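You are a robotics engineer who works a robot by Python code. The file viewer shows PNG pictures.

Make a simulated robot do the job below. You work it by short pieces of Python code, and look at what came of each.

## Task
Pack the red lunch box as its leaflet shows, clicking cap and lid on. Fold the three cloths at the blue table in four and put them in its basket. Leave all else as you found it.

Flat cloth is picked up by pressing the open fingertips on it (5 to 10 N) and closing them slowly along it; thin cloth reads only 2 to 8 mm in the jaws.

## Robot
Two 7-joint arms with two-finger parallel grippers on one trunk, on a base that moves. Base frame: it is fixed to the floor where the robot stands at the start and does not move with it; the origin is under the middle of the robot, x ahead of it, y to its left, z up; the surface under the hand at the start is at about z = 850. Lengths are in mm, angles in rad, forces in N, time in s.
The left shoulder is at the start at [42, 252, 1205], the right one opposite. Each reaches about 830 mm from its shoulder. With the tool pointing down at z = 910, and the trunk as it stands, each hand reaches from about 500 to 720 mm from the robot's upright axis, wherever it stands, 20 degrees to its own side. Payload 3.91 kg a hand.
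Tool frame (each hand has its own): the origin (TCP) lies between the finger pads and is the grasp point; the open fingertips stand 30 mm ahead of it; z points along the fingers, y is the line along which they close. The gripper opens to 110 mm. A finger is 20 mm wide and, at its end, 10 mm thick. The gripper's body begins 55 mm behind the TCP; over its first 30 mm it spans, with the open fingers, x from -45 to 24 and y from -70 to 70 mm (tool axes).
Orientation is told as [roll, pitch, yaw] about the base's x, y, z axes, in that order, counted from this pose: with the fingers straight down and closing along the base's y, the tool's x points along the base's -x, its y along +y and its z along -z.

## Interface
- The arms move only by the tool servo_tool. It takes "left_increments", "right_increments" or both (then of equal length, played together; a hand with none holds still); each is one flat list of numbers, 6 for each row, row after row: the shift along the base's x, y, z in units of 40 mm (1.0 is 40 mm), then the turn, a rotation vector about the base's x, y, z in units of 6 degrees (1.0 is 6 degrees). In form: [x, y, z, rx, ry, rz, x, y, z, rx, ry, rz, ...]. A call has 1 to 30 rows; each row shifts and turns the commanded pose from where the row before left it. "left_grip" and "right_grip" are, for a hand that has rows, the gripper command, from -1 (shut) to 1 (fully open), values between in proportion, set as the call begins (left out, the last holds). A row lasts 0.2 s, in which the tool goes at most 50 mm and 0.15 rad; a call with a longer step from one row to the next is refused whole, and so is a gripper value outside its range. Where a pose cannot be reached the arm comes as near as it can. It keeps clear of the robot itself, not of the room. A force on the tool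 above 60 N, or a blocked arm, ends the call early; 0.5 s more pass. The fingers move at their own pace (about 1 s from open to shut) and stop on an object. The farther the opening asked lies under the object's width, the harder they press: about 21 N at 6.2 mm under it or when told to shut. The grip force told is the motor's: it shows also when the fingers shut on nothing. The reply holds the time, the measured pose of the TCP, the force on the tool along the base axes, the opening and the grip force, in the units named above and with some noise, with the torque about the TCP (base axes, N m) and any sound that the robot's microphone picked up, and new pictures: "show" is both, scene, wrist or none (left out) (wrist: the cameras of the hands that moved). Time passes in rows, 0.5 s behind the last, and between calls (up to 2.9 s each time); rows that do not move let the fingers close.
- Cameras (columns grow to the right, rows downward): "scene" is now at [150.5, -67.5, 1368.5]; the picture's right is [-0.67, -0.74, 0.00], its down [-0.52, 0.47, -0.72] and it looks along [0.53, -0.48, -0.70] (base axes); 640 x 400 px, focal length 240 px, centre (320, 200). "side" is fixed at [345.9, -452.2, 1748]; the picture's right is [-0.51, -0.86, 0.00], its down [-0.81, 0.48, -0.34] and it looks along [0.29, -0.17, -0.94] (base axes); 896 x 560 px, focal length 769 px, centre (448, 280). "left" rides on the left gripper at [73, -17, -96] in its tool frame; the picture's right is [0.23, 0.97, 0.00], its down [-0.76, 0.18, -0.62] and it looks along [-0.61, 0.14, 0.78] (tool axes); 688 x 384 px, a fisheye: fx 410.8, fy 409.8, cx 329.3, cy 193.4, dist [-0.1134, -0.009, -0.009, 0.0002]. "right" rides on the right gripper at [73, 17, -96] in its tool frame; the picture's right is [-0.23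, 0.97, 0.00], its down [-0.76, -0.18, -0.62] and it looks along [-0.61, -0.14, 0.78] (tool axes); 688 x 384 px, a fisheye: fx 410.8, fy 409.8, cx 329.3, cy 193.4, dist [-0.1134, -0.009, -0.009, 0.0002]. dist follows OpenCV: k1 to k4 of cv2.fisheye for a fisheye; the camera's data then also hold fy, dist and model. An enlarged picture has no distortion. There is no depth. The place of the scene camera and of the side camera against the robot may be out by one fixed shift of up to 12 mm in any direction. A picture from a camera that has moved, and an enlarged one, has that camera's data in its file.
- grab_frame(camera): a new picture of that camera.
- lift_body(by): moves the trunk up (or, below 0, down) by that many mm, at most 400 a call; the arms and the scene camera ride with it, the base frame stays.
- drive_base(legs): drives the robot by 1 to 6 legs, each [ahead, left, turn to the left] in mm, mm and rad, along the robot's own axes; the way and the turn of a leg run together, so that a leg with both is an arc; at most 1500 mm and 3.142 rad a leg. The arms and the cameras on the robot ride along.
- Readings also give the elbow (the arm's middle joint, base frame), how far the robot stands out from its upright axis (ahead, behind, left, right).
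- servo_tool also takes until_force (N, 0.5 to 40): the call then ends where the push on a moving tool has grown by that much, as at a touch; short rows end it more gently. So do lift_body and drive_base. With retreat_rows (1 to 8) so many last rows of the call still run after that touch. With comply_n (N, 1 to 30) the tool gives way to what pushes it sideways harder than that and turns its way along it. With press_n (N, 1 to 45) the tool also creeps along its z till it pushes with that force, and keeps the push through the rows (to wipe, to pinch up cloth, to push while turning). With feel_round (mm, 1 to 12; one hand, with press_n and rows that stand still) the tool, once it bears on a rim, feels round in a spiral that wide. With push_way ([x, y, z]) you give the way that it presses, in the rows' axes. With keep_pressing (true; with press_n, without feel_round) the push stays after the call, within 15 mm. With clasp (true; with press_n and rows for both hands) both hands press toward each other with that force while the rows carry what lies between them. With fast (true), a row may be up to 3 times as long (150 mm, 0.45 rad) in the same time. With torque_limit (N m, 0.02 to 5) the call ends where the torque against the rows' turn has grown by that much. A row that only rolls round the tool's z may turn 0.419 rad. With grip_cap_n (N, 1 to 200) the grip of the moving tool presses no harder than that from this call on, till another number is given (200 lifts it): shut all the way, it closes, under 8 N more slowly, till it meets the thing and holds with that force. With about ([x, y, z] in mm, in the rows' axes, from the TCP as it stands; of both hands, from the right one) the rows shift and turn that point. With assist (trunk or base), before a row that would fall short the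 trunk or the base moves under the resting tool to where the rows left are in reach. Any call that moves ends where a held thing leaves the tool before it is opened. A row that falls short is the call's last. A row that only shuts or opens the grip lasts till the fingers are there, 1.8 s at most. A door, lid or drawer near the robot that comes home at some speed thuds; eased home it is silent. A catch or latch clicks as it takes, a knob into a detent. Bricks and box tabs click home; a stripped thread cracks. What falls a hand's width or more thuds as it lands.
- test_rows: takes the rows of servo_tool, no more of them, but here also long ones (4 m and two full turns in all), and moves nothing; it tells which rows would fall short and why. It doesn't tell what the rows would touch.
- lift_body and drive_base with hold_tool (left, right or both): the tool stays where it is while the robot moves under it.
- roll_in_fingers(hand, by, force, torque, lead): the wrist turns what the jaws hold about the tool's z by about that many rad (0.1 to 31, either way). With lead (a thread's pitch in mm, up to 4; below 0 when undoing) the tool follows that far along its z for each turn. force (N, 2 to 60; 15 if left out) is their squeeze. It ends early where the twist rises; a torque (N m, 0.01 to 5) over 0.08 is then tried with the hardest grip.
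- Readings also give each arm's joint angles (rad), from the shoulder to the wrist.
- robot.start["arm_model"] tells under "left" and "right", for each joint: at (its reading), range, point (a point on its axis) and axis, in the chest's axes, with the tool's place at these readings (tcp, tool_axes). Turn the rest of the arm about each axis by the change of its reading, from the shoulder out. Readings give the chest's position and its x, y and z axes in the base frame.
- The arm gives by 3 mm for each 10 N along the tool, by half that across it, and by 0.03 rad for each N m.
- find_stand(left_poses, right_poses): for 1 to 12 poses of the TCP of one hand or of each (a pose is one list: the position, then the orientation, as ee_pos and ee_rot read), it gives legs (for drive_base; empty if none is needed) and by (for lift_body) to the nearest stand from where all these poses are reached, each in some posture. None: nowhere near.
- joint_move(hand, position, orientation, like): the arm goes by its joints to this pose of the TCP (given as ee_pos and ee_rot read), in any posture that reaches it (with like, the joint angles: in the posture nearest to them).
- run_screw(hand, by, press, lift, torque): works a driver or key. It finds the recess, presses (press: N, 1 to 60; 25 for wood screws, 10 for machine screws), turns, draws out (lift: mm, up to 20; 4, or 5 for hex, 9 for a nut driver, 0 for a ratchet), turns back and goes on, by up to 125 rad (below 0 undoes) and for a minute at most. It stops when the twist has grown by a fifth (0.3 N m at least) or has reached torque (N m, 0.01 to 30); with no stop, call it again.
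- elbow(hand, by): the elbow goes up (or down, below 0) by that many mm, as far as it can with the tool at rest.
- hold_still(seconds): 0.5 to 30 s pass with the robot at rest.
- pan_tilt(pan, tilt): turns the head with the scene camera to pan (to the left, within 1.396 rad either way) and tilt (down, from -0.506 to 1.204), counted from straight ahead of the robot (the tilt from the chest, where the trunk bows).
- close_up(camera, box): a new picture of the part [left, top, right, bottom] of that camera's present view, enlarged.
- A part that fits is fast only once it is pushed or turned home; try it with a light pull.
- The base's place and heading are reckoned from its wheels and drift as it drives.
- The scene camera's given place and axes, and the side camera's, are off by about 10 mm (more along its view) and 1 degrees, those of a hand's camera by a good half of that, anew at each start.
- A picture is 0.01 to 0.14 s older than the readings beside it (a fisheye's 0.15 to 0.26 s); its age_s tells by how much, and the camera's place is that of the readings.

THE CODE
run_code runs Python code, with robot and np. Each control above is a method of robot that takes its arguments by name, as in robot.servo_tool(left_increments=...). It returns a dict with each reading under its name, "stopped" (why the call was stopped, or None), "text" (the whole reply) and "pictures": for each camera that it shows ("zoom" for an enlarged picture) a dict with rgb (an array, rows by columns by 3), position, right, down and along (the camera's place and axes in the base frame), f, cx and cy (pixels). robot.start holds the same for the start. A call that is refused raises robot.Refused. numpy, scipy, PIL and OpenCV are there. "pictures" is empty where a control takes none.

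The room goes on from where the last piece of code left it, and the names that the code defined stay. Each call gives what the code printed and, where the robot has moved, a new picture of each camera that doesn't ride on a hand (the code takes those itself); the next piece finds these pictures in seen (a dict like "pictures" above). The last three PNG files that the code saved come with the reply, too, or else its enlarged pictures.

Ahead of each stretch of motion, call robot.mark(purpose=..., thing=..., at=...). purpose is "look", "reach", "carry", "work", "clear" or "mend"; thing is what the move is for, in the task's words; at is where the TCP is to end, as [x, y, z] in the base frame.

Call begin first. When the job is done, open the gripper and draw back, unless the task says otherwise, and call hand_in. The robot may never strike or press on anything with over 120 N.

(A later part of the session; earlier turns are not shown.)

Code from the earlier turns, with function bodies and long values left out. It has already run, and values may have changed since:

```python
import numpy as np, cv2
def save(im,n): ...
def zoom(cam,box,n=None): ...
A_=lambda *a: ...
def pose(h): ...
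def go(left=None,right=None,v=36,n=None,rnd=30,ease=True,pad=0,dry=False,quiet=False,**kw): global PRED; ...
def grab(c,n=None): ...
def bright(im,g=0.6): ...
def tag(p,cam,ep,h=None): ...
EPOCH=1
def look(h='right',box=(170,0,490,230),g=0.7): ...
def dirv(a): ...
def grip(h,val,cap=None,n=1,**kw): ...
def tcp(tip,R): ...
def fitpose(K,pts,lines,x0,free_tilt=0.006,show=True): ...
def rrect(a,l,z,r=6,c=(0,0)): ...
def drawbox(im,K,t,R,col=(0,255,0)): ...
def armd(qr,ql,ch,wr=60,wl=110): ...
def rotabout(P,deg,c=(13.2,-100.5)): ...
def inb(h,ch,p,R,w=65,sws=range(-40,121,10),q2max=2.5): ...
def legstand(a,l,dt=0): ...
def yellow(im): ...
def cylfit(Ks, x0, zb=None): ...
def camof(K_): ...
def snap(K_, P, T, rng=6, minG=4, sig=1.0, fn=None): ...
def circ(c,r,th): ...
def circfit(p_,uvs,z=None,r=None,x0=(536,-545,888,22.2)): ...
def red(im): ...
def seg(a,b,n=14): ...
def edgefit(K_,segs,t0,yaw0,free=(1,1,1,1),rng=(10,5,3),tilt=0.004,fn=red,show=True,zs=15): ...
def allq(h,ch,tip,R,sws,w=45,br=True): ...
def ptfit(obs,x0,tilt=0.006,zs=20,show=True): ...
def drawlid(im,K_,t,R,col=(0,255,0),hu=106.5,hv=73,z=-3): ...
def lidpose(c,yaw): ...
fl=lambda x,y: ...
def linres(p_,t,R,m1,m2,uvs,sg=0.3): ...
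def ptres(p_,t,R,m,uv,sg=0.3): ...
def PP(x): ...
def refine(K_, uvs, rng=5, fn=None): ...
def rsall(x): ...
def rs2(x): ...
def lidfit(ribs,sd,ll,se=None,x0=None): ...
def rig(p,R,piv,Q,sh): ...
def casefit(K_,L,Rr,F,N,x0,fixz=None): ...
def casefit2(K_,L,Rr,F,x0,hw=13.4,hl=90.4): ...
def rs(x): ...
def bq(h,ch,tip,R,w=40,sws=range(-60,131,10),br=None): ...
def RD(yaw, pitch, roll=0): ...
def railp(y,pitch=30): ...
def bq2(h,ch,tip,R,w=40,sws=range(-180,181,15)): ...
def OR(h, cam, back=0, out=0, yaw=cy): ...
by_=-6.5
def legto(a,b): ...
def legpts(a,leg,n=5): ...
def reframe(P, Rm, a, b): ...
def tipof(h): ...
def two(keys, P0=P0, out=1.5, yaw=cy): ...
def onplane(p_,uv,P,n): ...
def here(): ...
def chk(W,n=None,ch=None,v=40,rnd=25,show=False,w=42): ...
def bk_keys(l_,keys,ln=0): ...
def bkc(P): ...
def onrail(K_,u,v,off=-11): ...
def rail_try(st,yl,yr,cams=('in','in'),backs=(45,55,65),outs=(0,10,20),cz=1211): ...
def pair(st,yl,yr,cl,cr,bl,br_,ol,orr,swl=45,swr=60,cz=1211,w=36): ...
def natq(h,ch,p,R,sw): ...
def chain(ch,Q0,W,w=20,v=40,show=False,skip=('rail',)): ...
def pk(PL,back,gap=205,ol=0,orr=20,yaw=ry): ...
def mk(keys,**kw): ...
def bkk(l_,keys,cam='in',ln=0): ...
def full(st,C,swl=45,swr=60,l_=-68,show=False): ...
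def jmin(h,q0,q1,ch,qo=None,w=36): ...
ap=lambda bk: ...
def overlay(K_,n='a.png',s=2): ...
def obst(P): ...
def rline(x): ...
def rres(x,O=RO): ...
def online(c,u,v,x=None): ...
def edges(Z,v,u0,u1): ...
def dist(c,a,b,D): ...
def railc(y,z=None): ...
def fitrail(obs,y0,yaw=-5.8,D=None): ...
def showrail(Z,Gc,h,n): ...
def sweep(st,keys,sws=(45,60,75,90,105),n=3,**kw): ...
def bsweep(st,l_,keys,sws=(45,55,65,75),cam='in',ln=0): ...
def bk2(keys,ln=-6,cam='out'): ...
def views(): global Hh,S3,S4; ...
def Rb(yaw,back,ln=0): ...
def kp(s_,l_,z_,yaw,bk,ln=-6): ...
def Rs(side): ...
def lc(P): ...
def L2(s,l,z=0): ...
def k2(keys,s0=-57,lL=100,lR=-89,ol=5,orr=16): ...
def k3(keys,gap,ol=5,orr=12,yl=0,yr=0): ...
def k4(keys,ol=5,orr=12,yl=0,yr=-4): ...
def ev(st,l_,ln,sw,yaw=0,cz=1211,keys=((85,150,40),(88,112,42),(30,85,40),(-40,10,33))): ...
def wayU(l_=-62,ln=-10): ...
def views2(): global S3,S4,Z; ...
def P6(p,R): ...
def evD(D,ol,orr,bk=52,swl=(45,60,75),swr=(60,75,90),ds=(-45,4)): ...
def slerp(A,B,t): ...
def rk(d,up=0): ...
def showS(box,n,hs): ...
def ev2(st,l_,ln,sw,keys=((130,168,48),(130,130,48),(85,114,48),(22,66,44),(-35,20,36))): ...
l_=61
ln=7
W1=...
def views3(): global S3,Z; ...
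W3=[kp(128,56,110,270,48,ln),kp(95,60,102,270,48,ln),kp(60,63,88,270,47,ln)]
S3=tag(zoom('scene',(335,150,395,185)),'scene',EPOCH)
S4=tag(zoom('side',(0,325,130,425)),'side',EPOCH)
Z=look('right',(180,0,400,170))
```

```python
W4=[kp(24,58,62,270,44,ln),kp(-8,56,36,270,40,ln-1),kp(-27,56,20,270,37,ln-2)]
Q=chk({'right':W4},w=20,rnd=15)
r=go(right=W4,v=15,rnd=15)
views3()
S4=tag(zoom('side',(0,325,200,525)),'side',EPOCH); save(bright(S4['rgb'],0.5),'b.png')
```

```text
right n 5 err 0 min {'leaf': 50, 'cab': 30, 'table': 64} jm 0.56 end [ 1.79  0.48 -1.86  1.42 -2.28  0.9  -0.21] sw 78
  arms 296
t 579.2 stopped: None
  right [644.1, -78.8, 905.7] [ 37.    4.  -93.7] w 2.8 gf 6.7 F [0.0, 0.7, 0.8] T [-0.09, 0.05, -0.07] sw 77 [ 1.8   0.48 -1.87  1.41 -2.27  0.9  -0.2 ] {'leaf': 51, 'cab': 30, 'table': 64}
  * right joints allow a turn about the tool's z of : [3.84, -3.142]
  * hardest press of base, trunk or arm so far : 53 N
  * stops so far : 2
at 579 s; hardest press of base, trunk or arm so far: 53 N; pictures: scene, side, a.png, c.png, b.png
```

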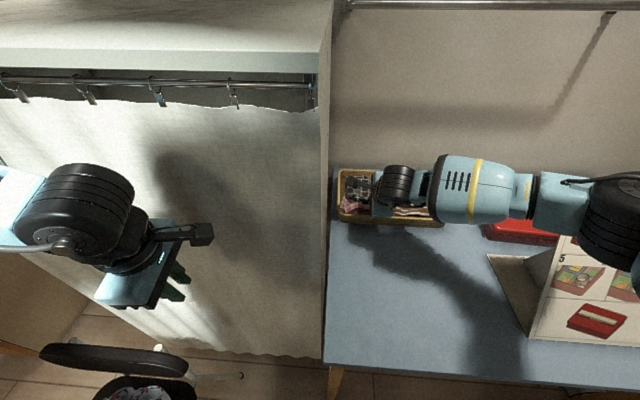

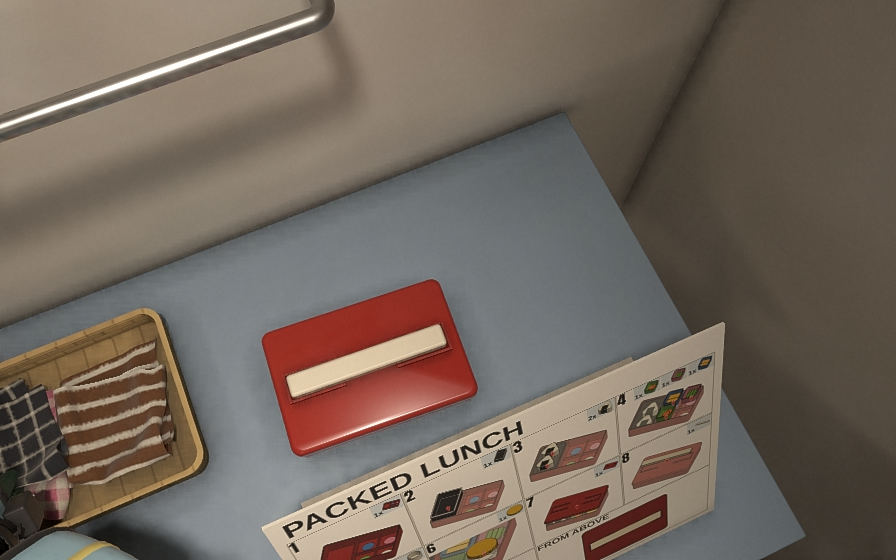

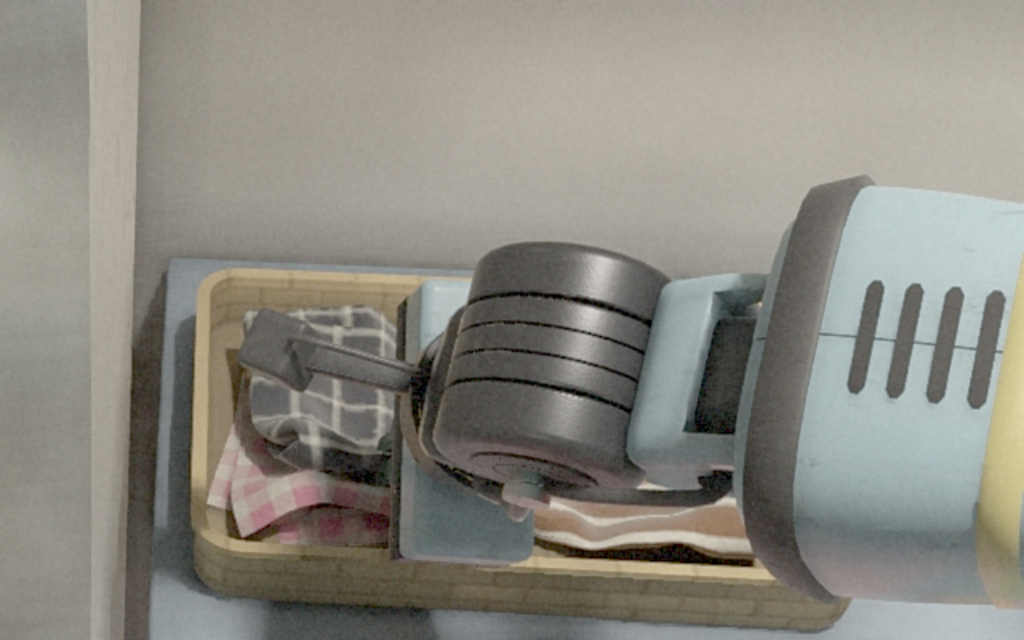

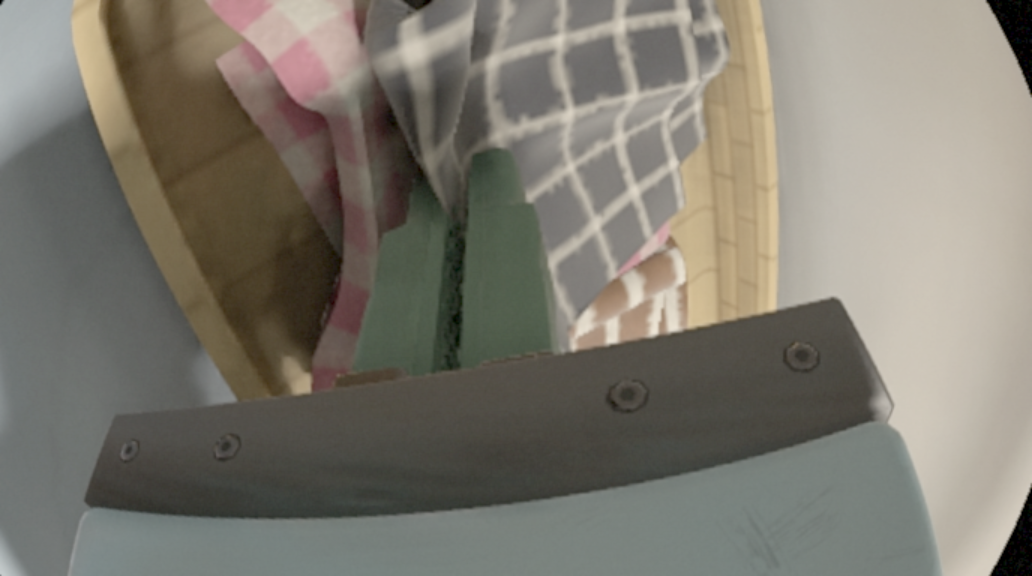

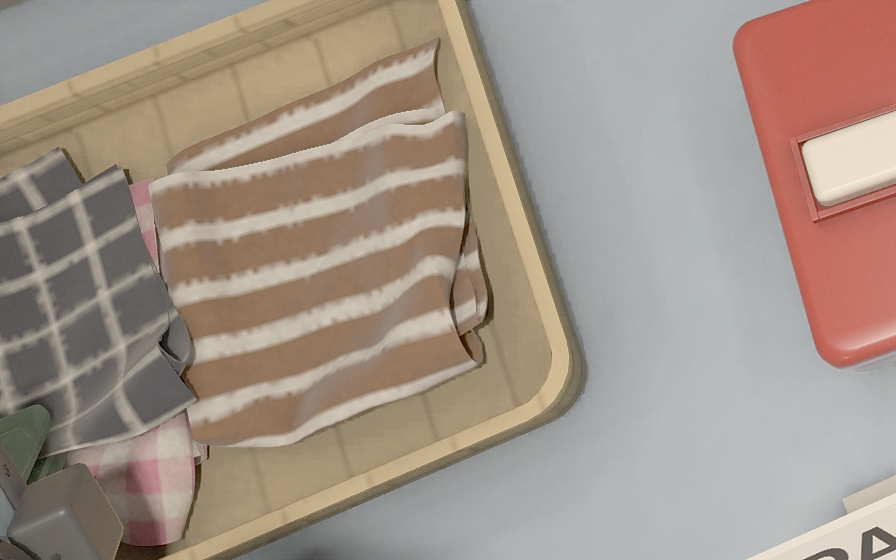

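```python
W5=[kp(-55,53,57,270,37,5),kp(-135,20,175,270,36,3)]
Q=chk({'right':W5},w=18)
robot.mark(purpose='clear',thing='dark cloth',at=[float(x) for x in W5[-1][0]])
grip('right',18/55-1,200)
r=go(right=W5,v=24,rnd=20)
views3()
S4=tag(zoom('side',(0,325,200,525)),'side',EPOCH); save(bright(S4['rgb'],0.5),'b.png')
```

```text
right n 7 err 0 min {'leaf': 52, 'cab': 31, 'table': 78} jm 0.51 end [ 2.1   0.75 -1.79  2.01 -2.09  1.27 -0.11] sw 80
  arms 243
t 579.8 stopped: None
  right [644.1, -79.0, 905.8] [ 37.1   4.  -93.7] w 17.7 gf 0.0 F [0.0, 0.8, 0.9] T [-0.09, 0.06, -0.07] sw 77 [ 1.8   0.48 -1.87  1.41 -2.27  0.9  -0.2 ] {'leaf': 51, 'cab': 30, 'table': 64}
  * left_mean force : [0.01, -0.14, -0.11]
  * right_mean force : [-0.02, 0.68, 0.86]
  * right joints allow a turn about the tool's z of : [3.84, -3.142]
  * hardest press of base, trunk or arm so far : 53 N
  * stops so far : 2
t 582.2 stopped: None
  right [531.9, -101.5, 1061.9] [ 35.7   2.6 -94.7] w 17.7 gf 0.0 F [-0.4, 0.6, 0.7] T [-0.07, 0.01, -0.06] sw 80 [ 2.12  0.75 -1.8   2.01 -2.08  1.26 -0.11] {'cab': 61}
  * right joints allow a turn about the tool's z of : [3.84, -3.142]
  * hardest press of base, trunk or arm so far : 53 N
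  * stops so far : 2
at 582 s; hardest press of base, trunk or arm so far: 53 N; pictures: scene, side, a.png, c.png, b.png
```

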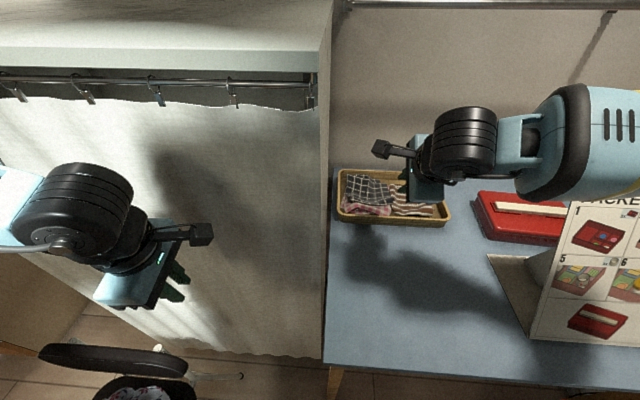

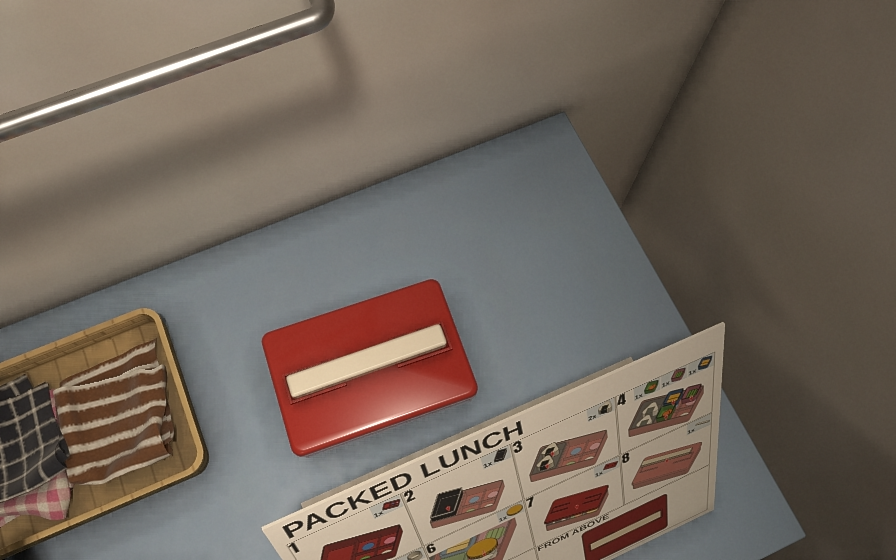

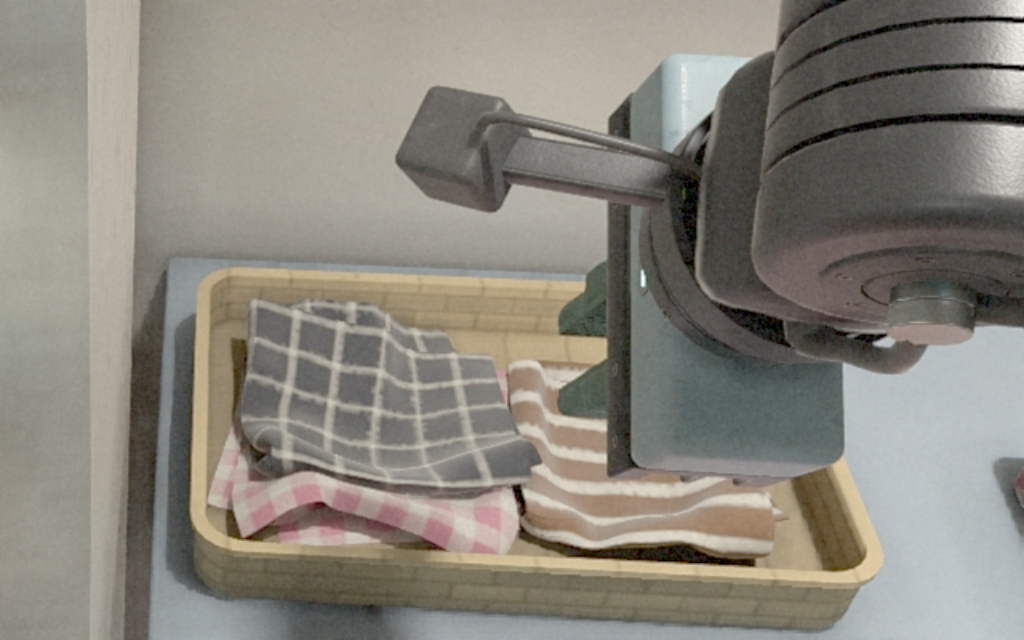

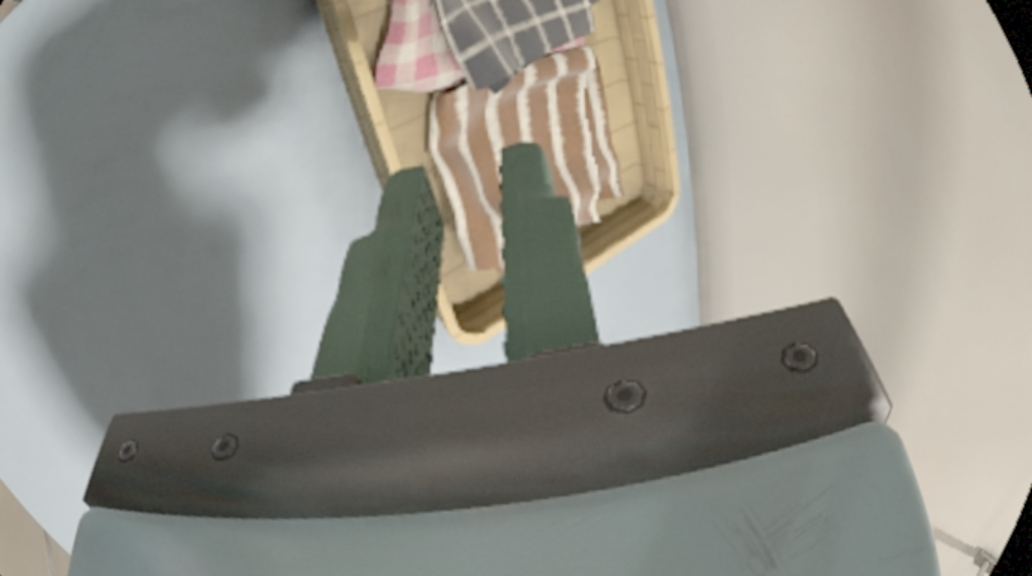

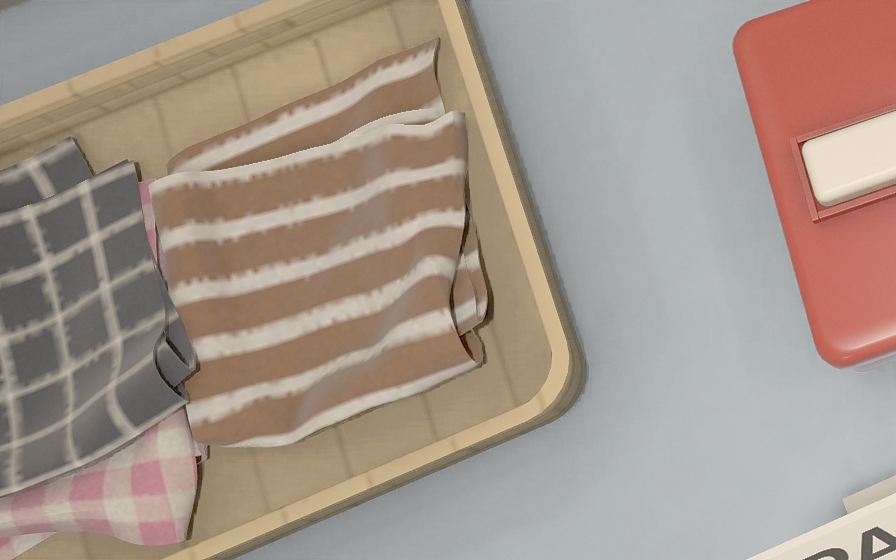

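```python
S3=tag(zoom('scene',(338,166,404,222)),'scene',EPOCH); save(cv2.resize(bright(S3['rgb'],0.5),None,fx=2,fy=2,interpolation=cv2.INTER_CUBIC),'a.png')
S4=tag(zoom('side',(0,360,110,520)),'side',EPOCH); save(cv2.resize(bright(S4['rgb'],0.5),None,fx=1.3,fy=1.3),'b.png')
Z=look('right',(230,0,430,110)); save(cv2.resize(bright(Z['rgb'],0.55),None,fx=1.4,fy=1.4),'c.png')
print(S3['rgb'].shape,S4['rgb'].shape,Z['rgb'].shape)
```

```text
(400, 640, 3) (560, 896, 3) (688, 688, 3)
at 582 s; hardest press of base, trunk or arm so far: 53 N; pictures: a.png, b.png, c.png
```

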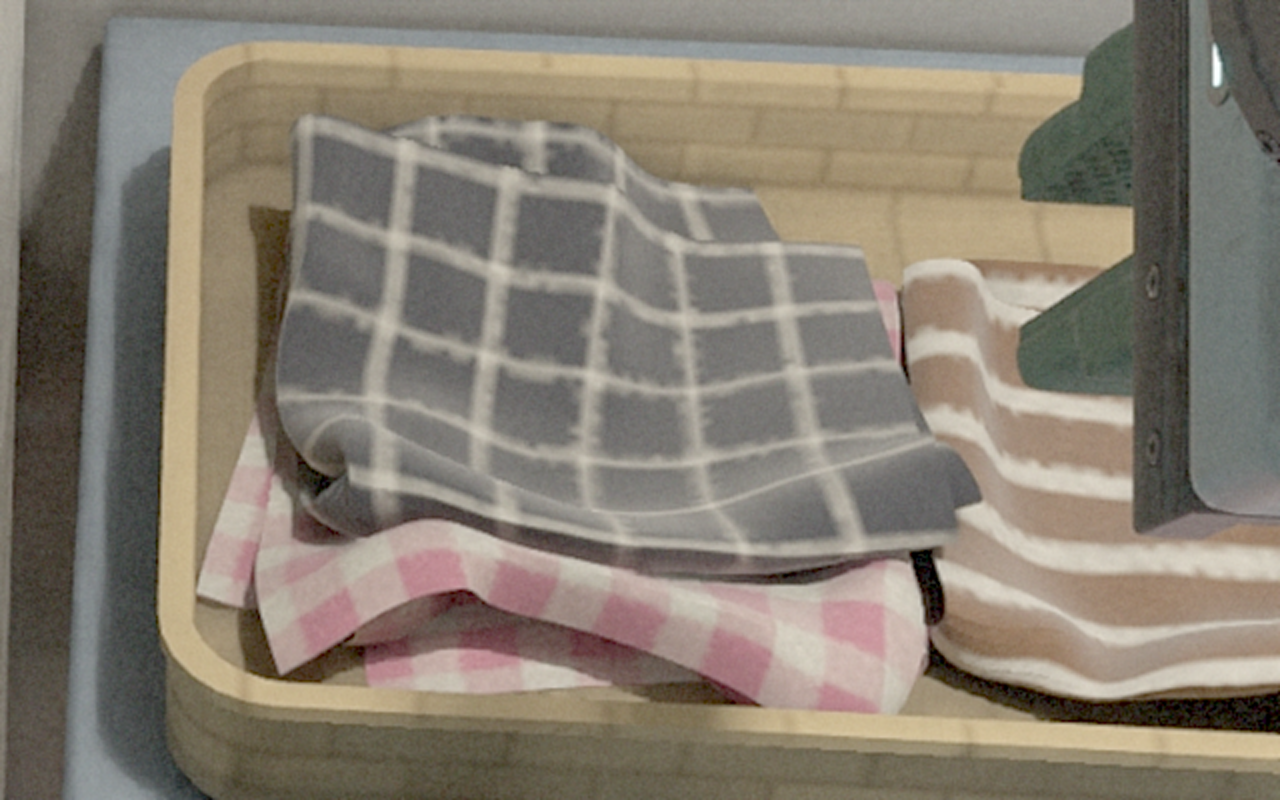

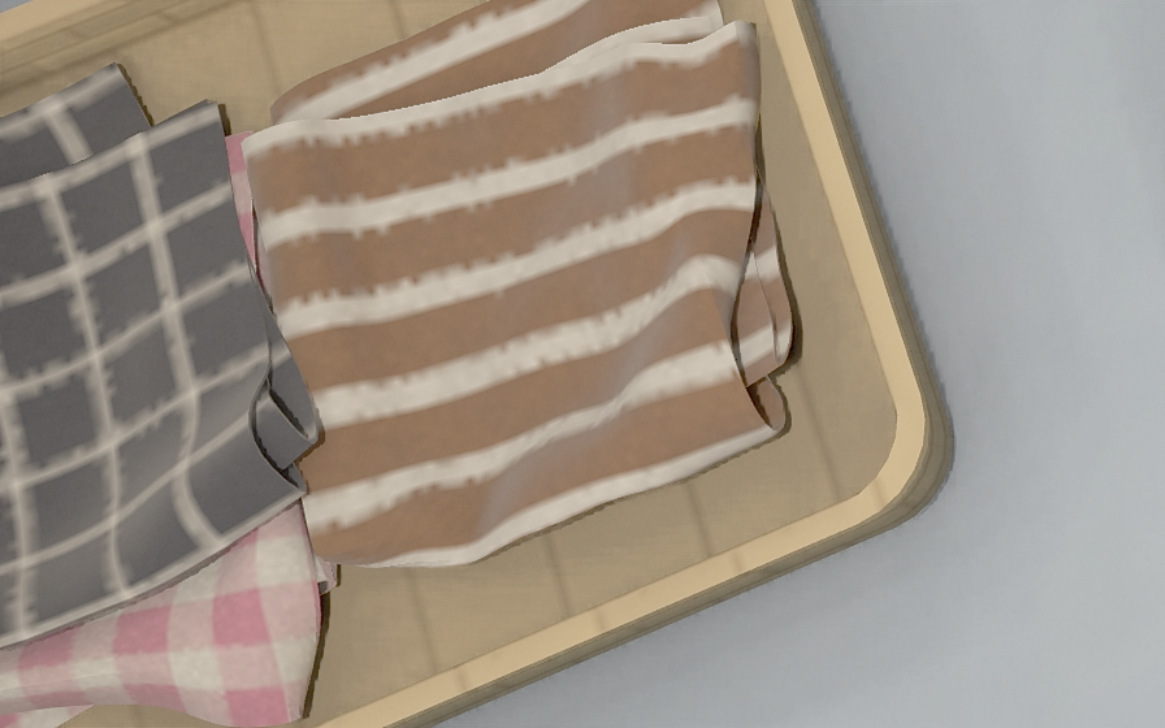

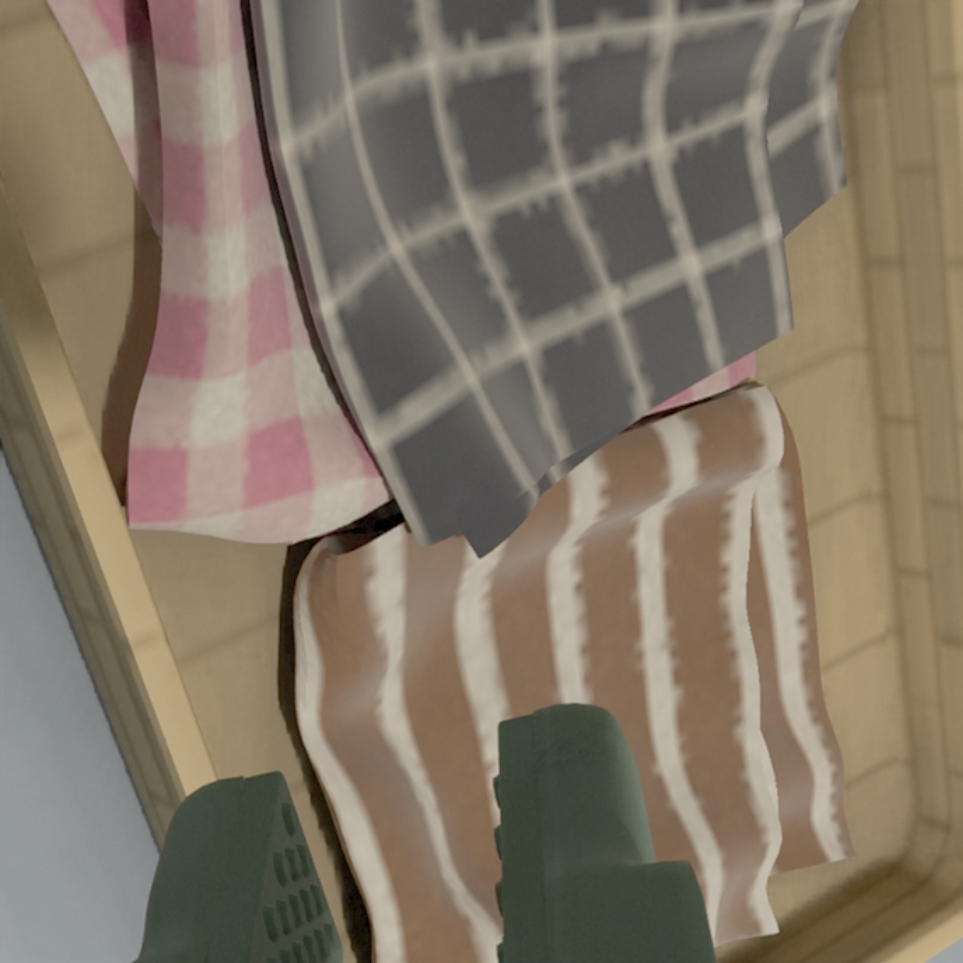

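```python
pr_,Rr_=pose('right'); pl,Rl_=pose('left')
Re=Rb(by_+270,20,0)
We={'right':[(A_(400,-130,1090),Re)],'left':[(pl+A_(-8,0,0),Rl_)]}
Q=chk(We,w=110)
robot.mark(purpose='clear',thing='dark cloth',at=[400.,-130.,1090.])
r=go(right=We['right'],left=[(pl,Rl_)],v=30,left_grip=1,right_grip=1,grip_cap_n=200)
S3=tag(zoom('scene',(325,150,465,240)),'scene',EPOCH); save(cv2.resize(bright(S3['rgb'],0.6),None,fx=1.6,fy=1.6,interpolation=cv2.INTER_CUBIC),'a.png')
S4=tag(zoom('side',(240,265,500,470)),'side',EPOCH); save(bright(S4['rgb'],0.8),'b.png')
S5=tag(zoom('side',(250,400,740,560)),'side',EPOCH); save(bright(S5['rgb'],0.8),'c.png')
```

```text
right n 5 err 0 min {'cab': 66} jm 0.20 end [ 2.26  0.92 -1.74  2.31 -1.68  1.48 -0.08] sw 82
left n 5 err 0 min {'cab': 58} jm 0.09 end [ 2.45  0.96 -2.18  2.43 -1.57  1.23 -0.19] sw 71
  arms 239
t 584.0 stopped: None
  left [342.4, 314.4, 1015.3] [-5.1  0.  89.4] w 109.7 gf 0.1 F [0.0, -0.1, 0.5] T [0.01, 0.01, -0.01] sw 70 [ 2.44  0.95 -2.18  2.4  -1.57  1.22 -0.21] {'cab': 57}
  right [399.9, -130.0, 1089.7] [ 20.3  -0.2 -96.3] w 109.9 gf 0.0 F [-0.2, 0.4, 0.6] T [-0.05, 0.01, -0.02] sw 83 [ 2.24  0.92 -1.72  2.32 -1.7   1.49 -0.08] {}
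  * left joints allow a turn about the tool's z of : [2.793, -3.142]
  * right joints allow a turn about the tool's z of : [2.967, -2.793]
  * hardest press of base, trunk or arm so far : 53 N
  * stops so far : 2
at 584 s; hardest press of base, trunk or arm so far: 53 N; pictures: scene, side, a.png, b.png, c.png
```

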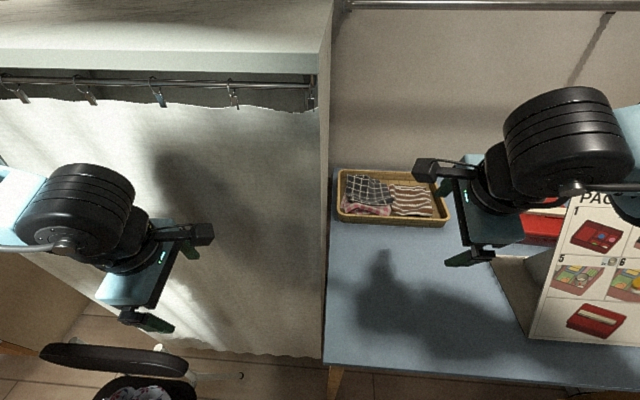

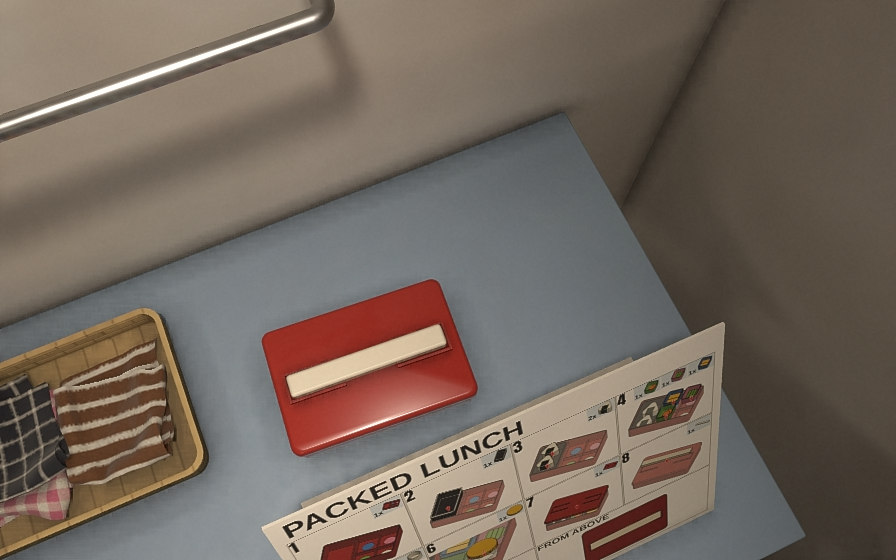

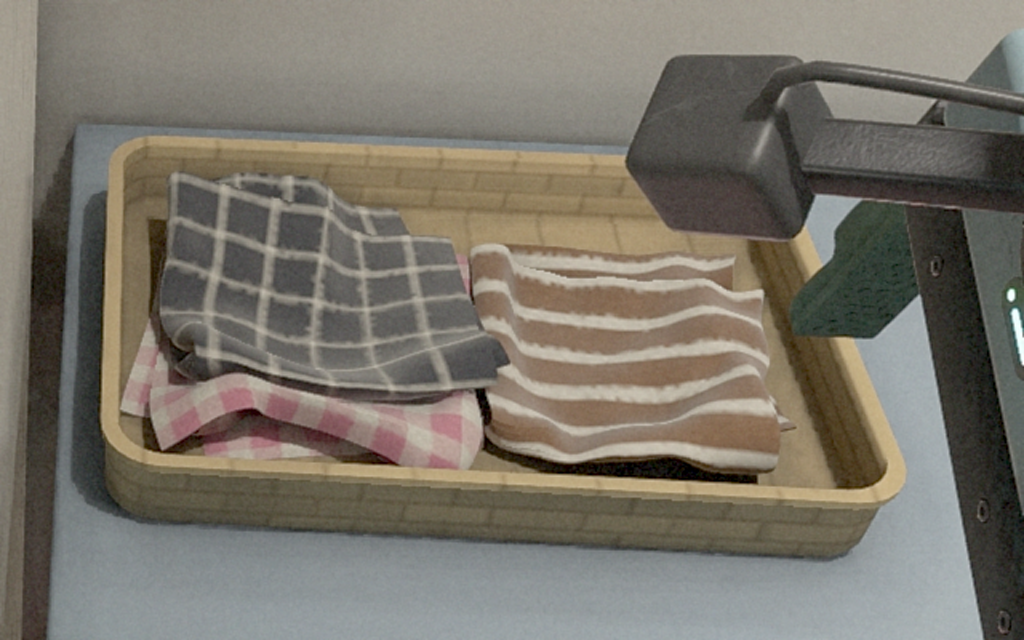

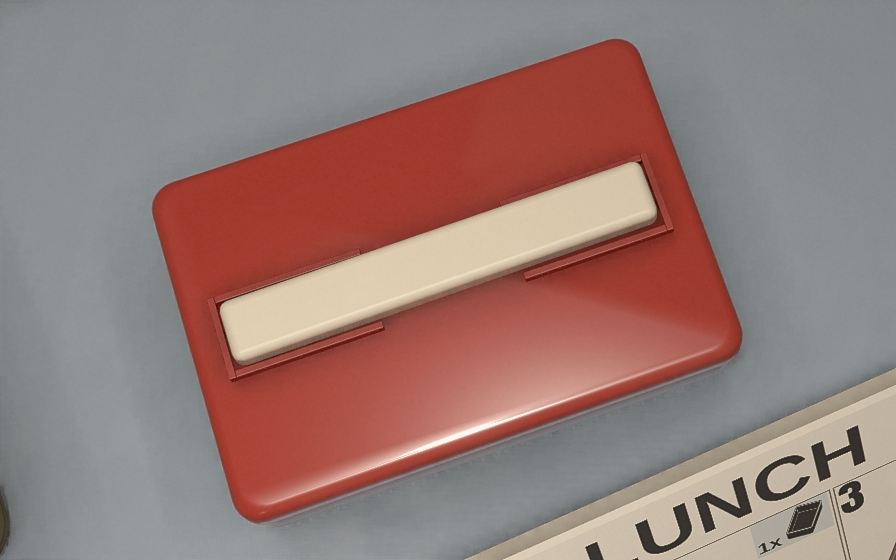

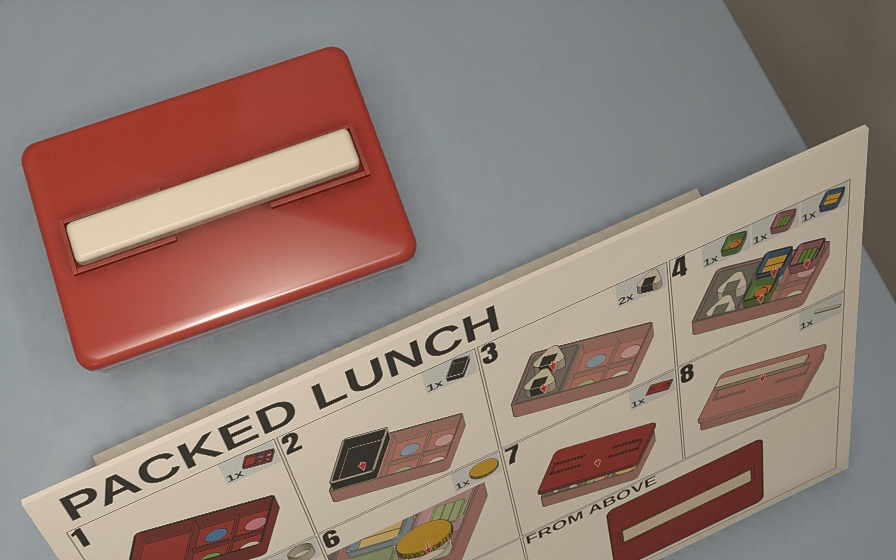

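Request:
hand_in()

```text
Handed in.
```

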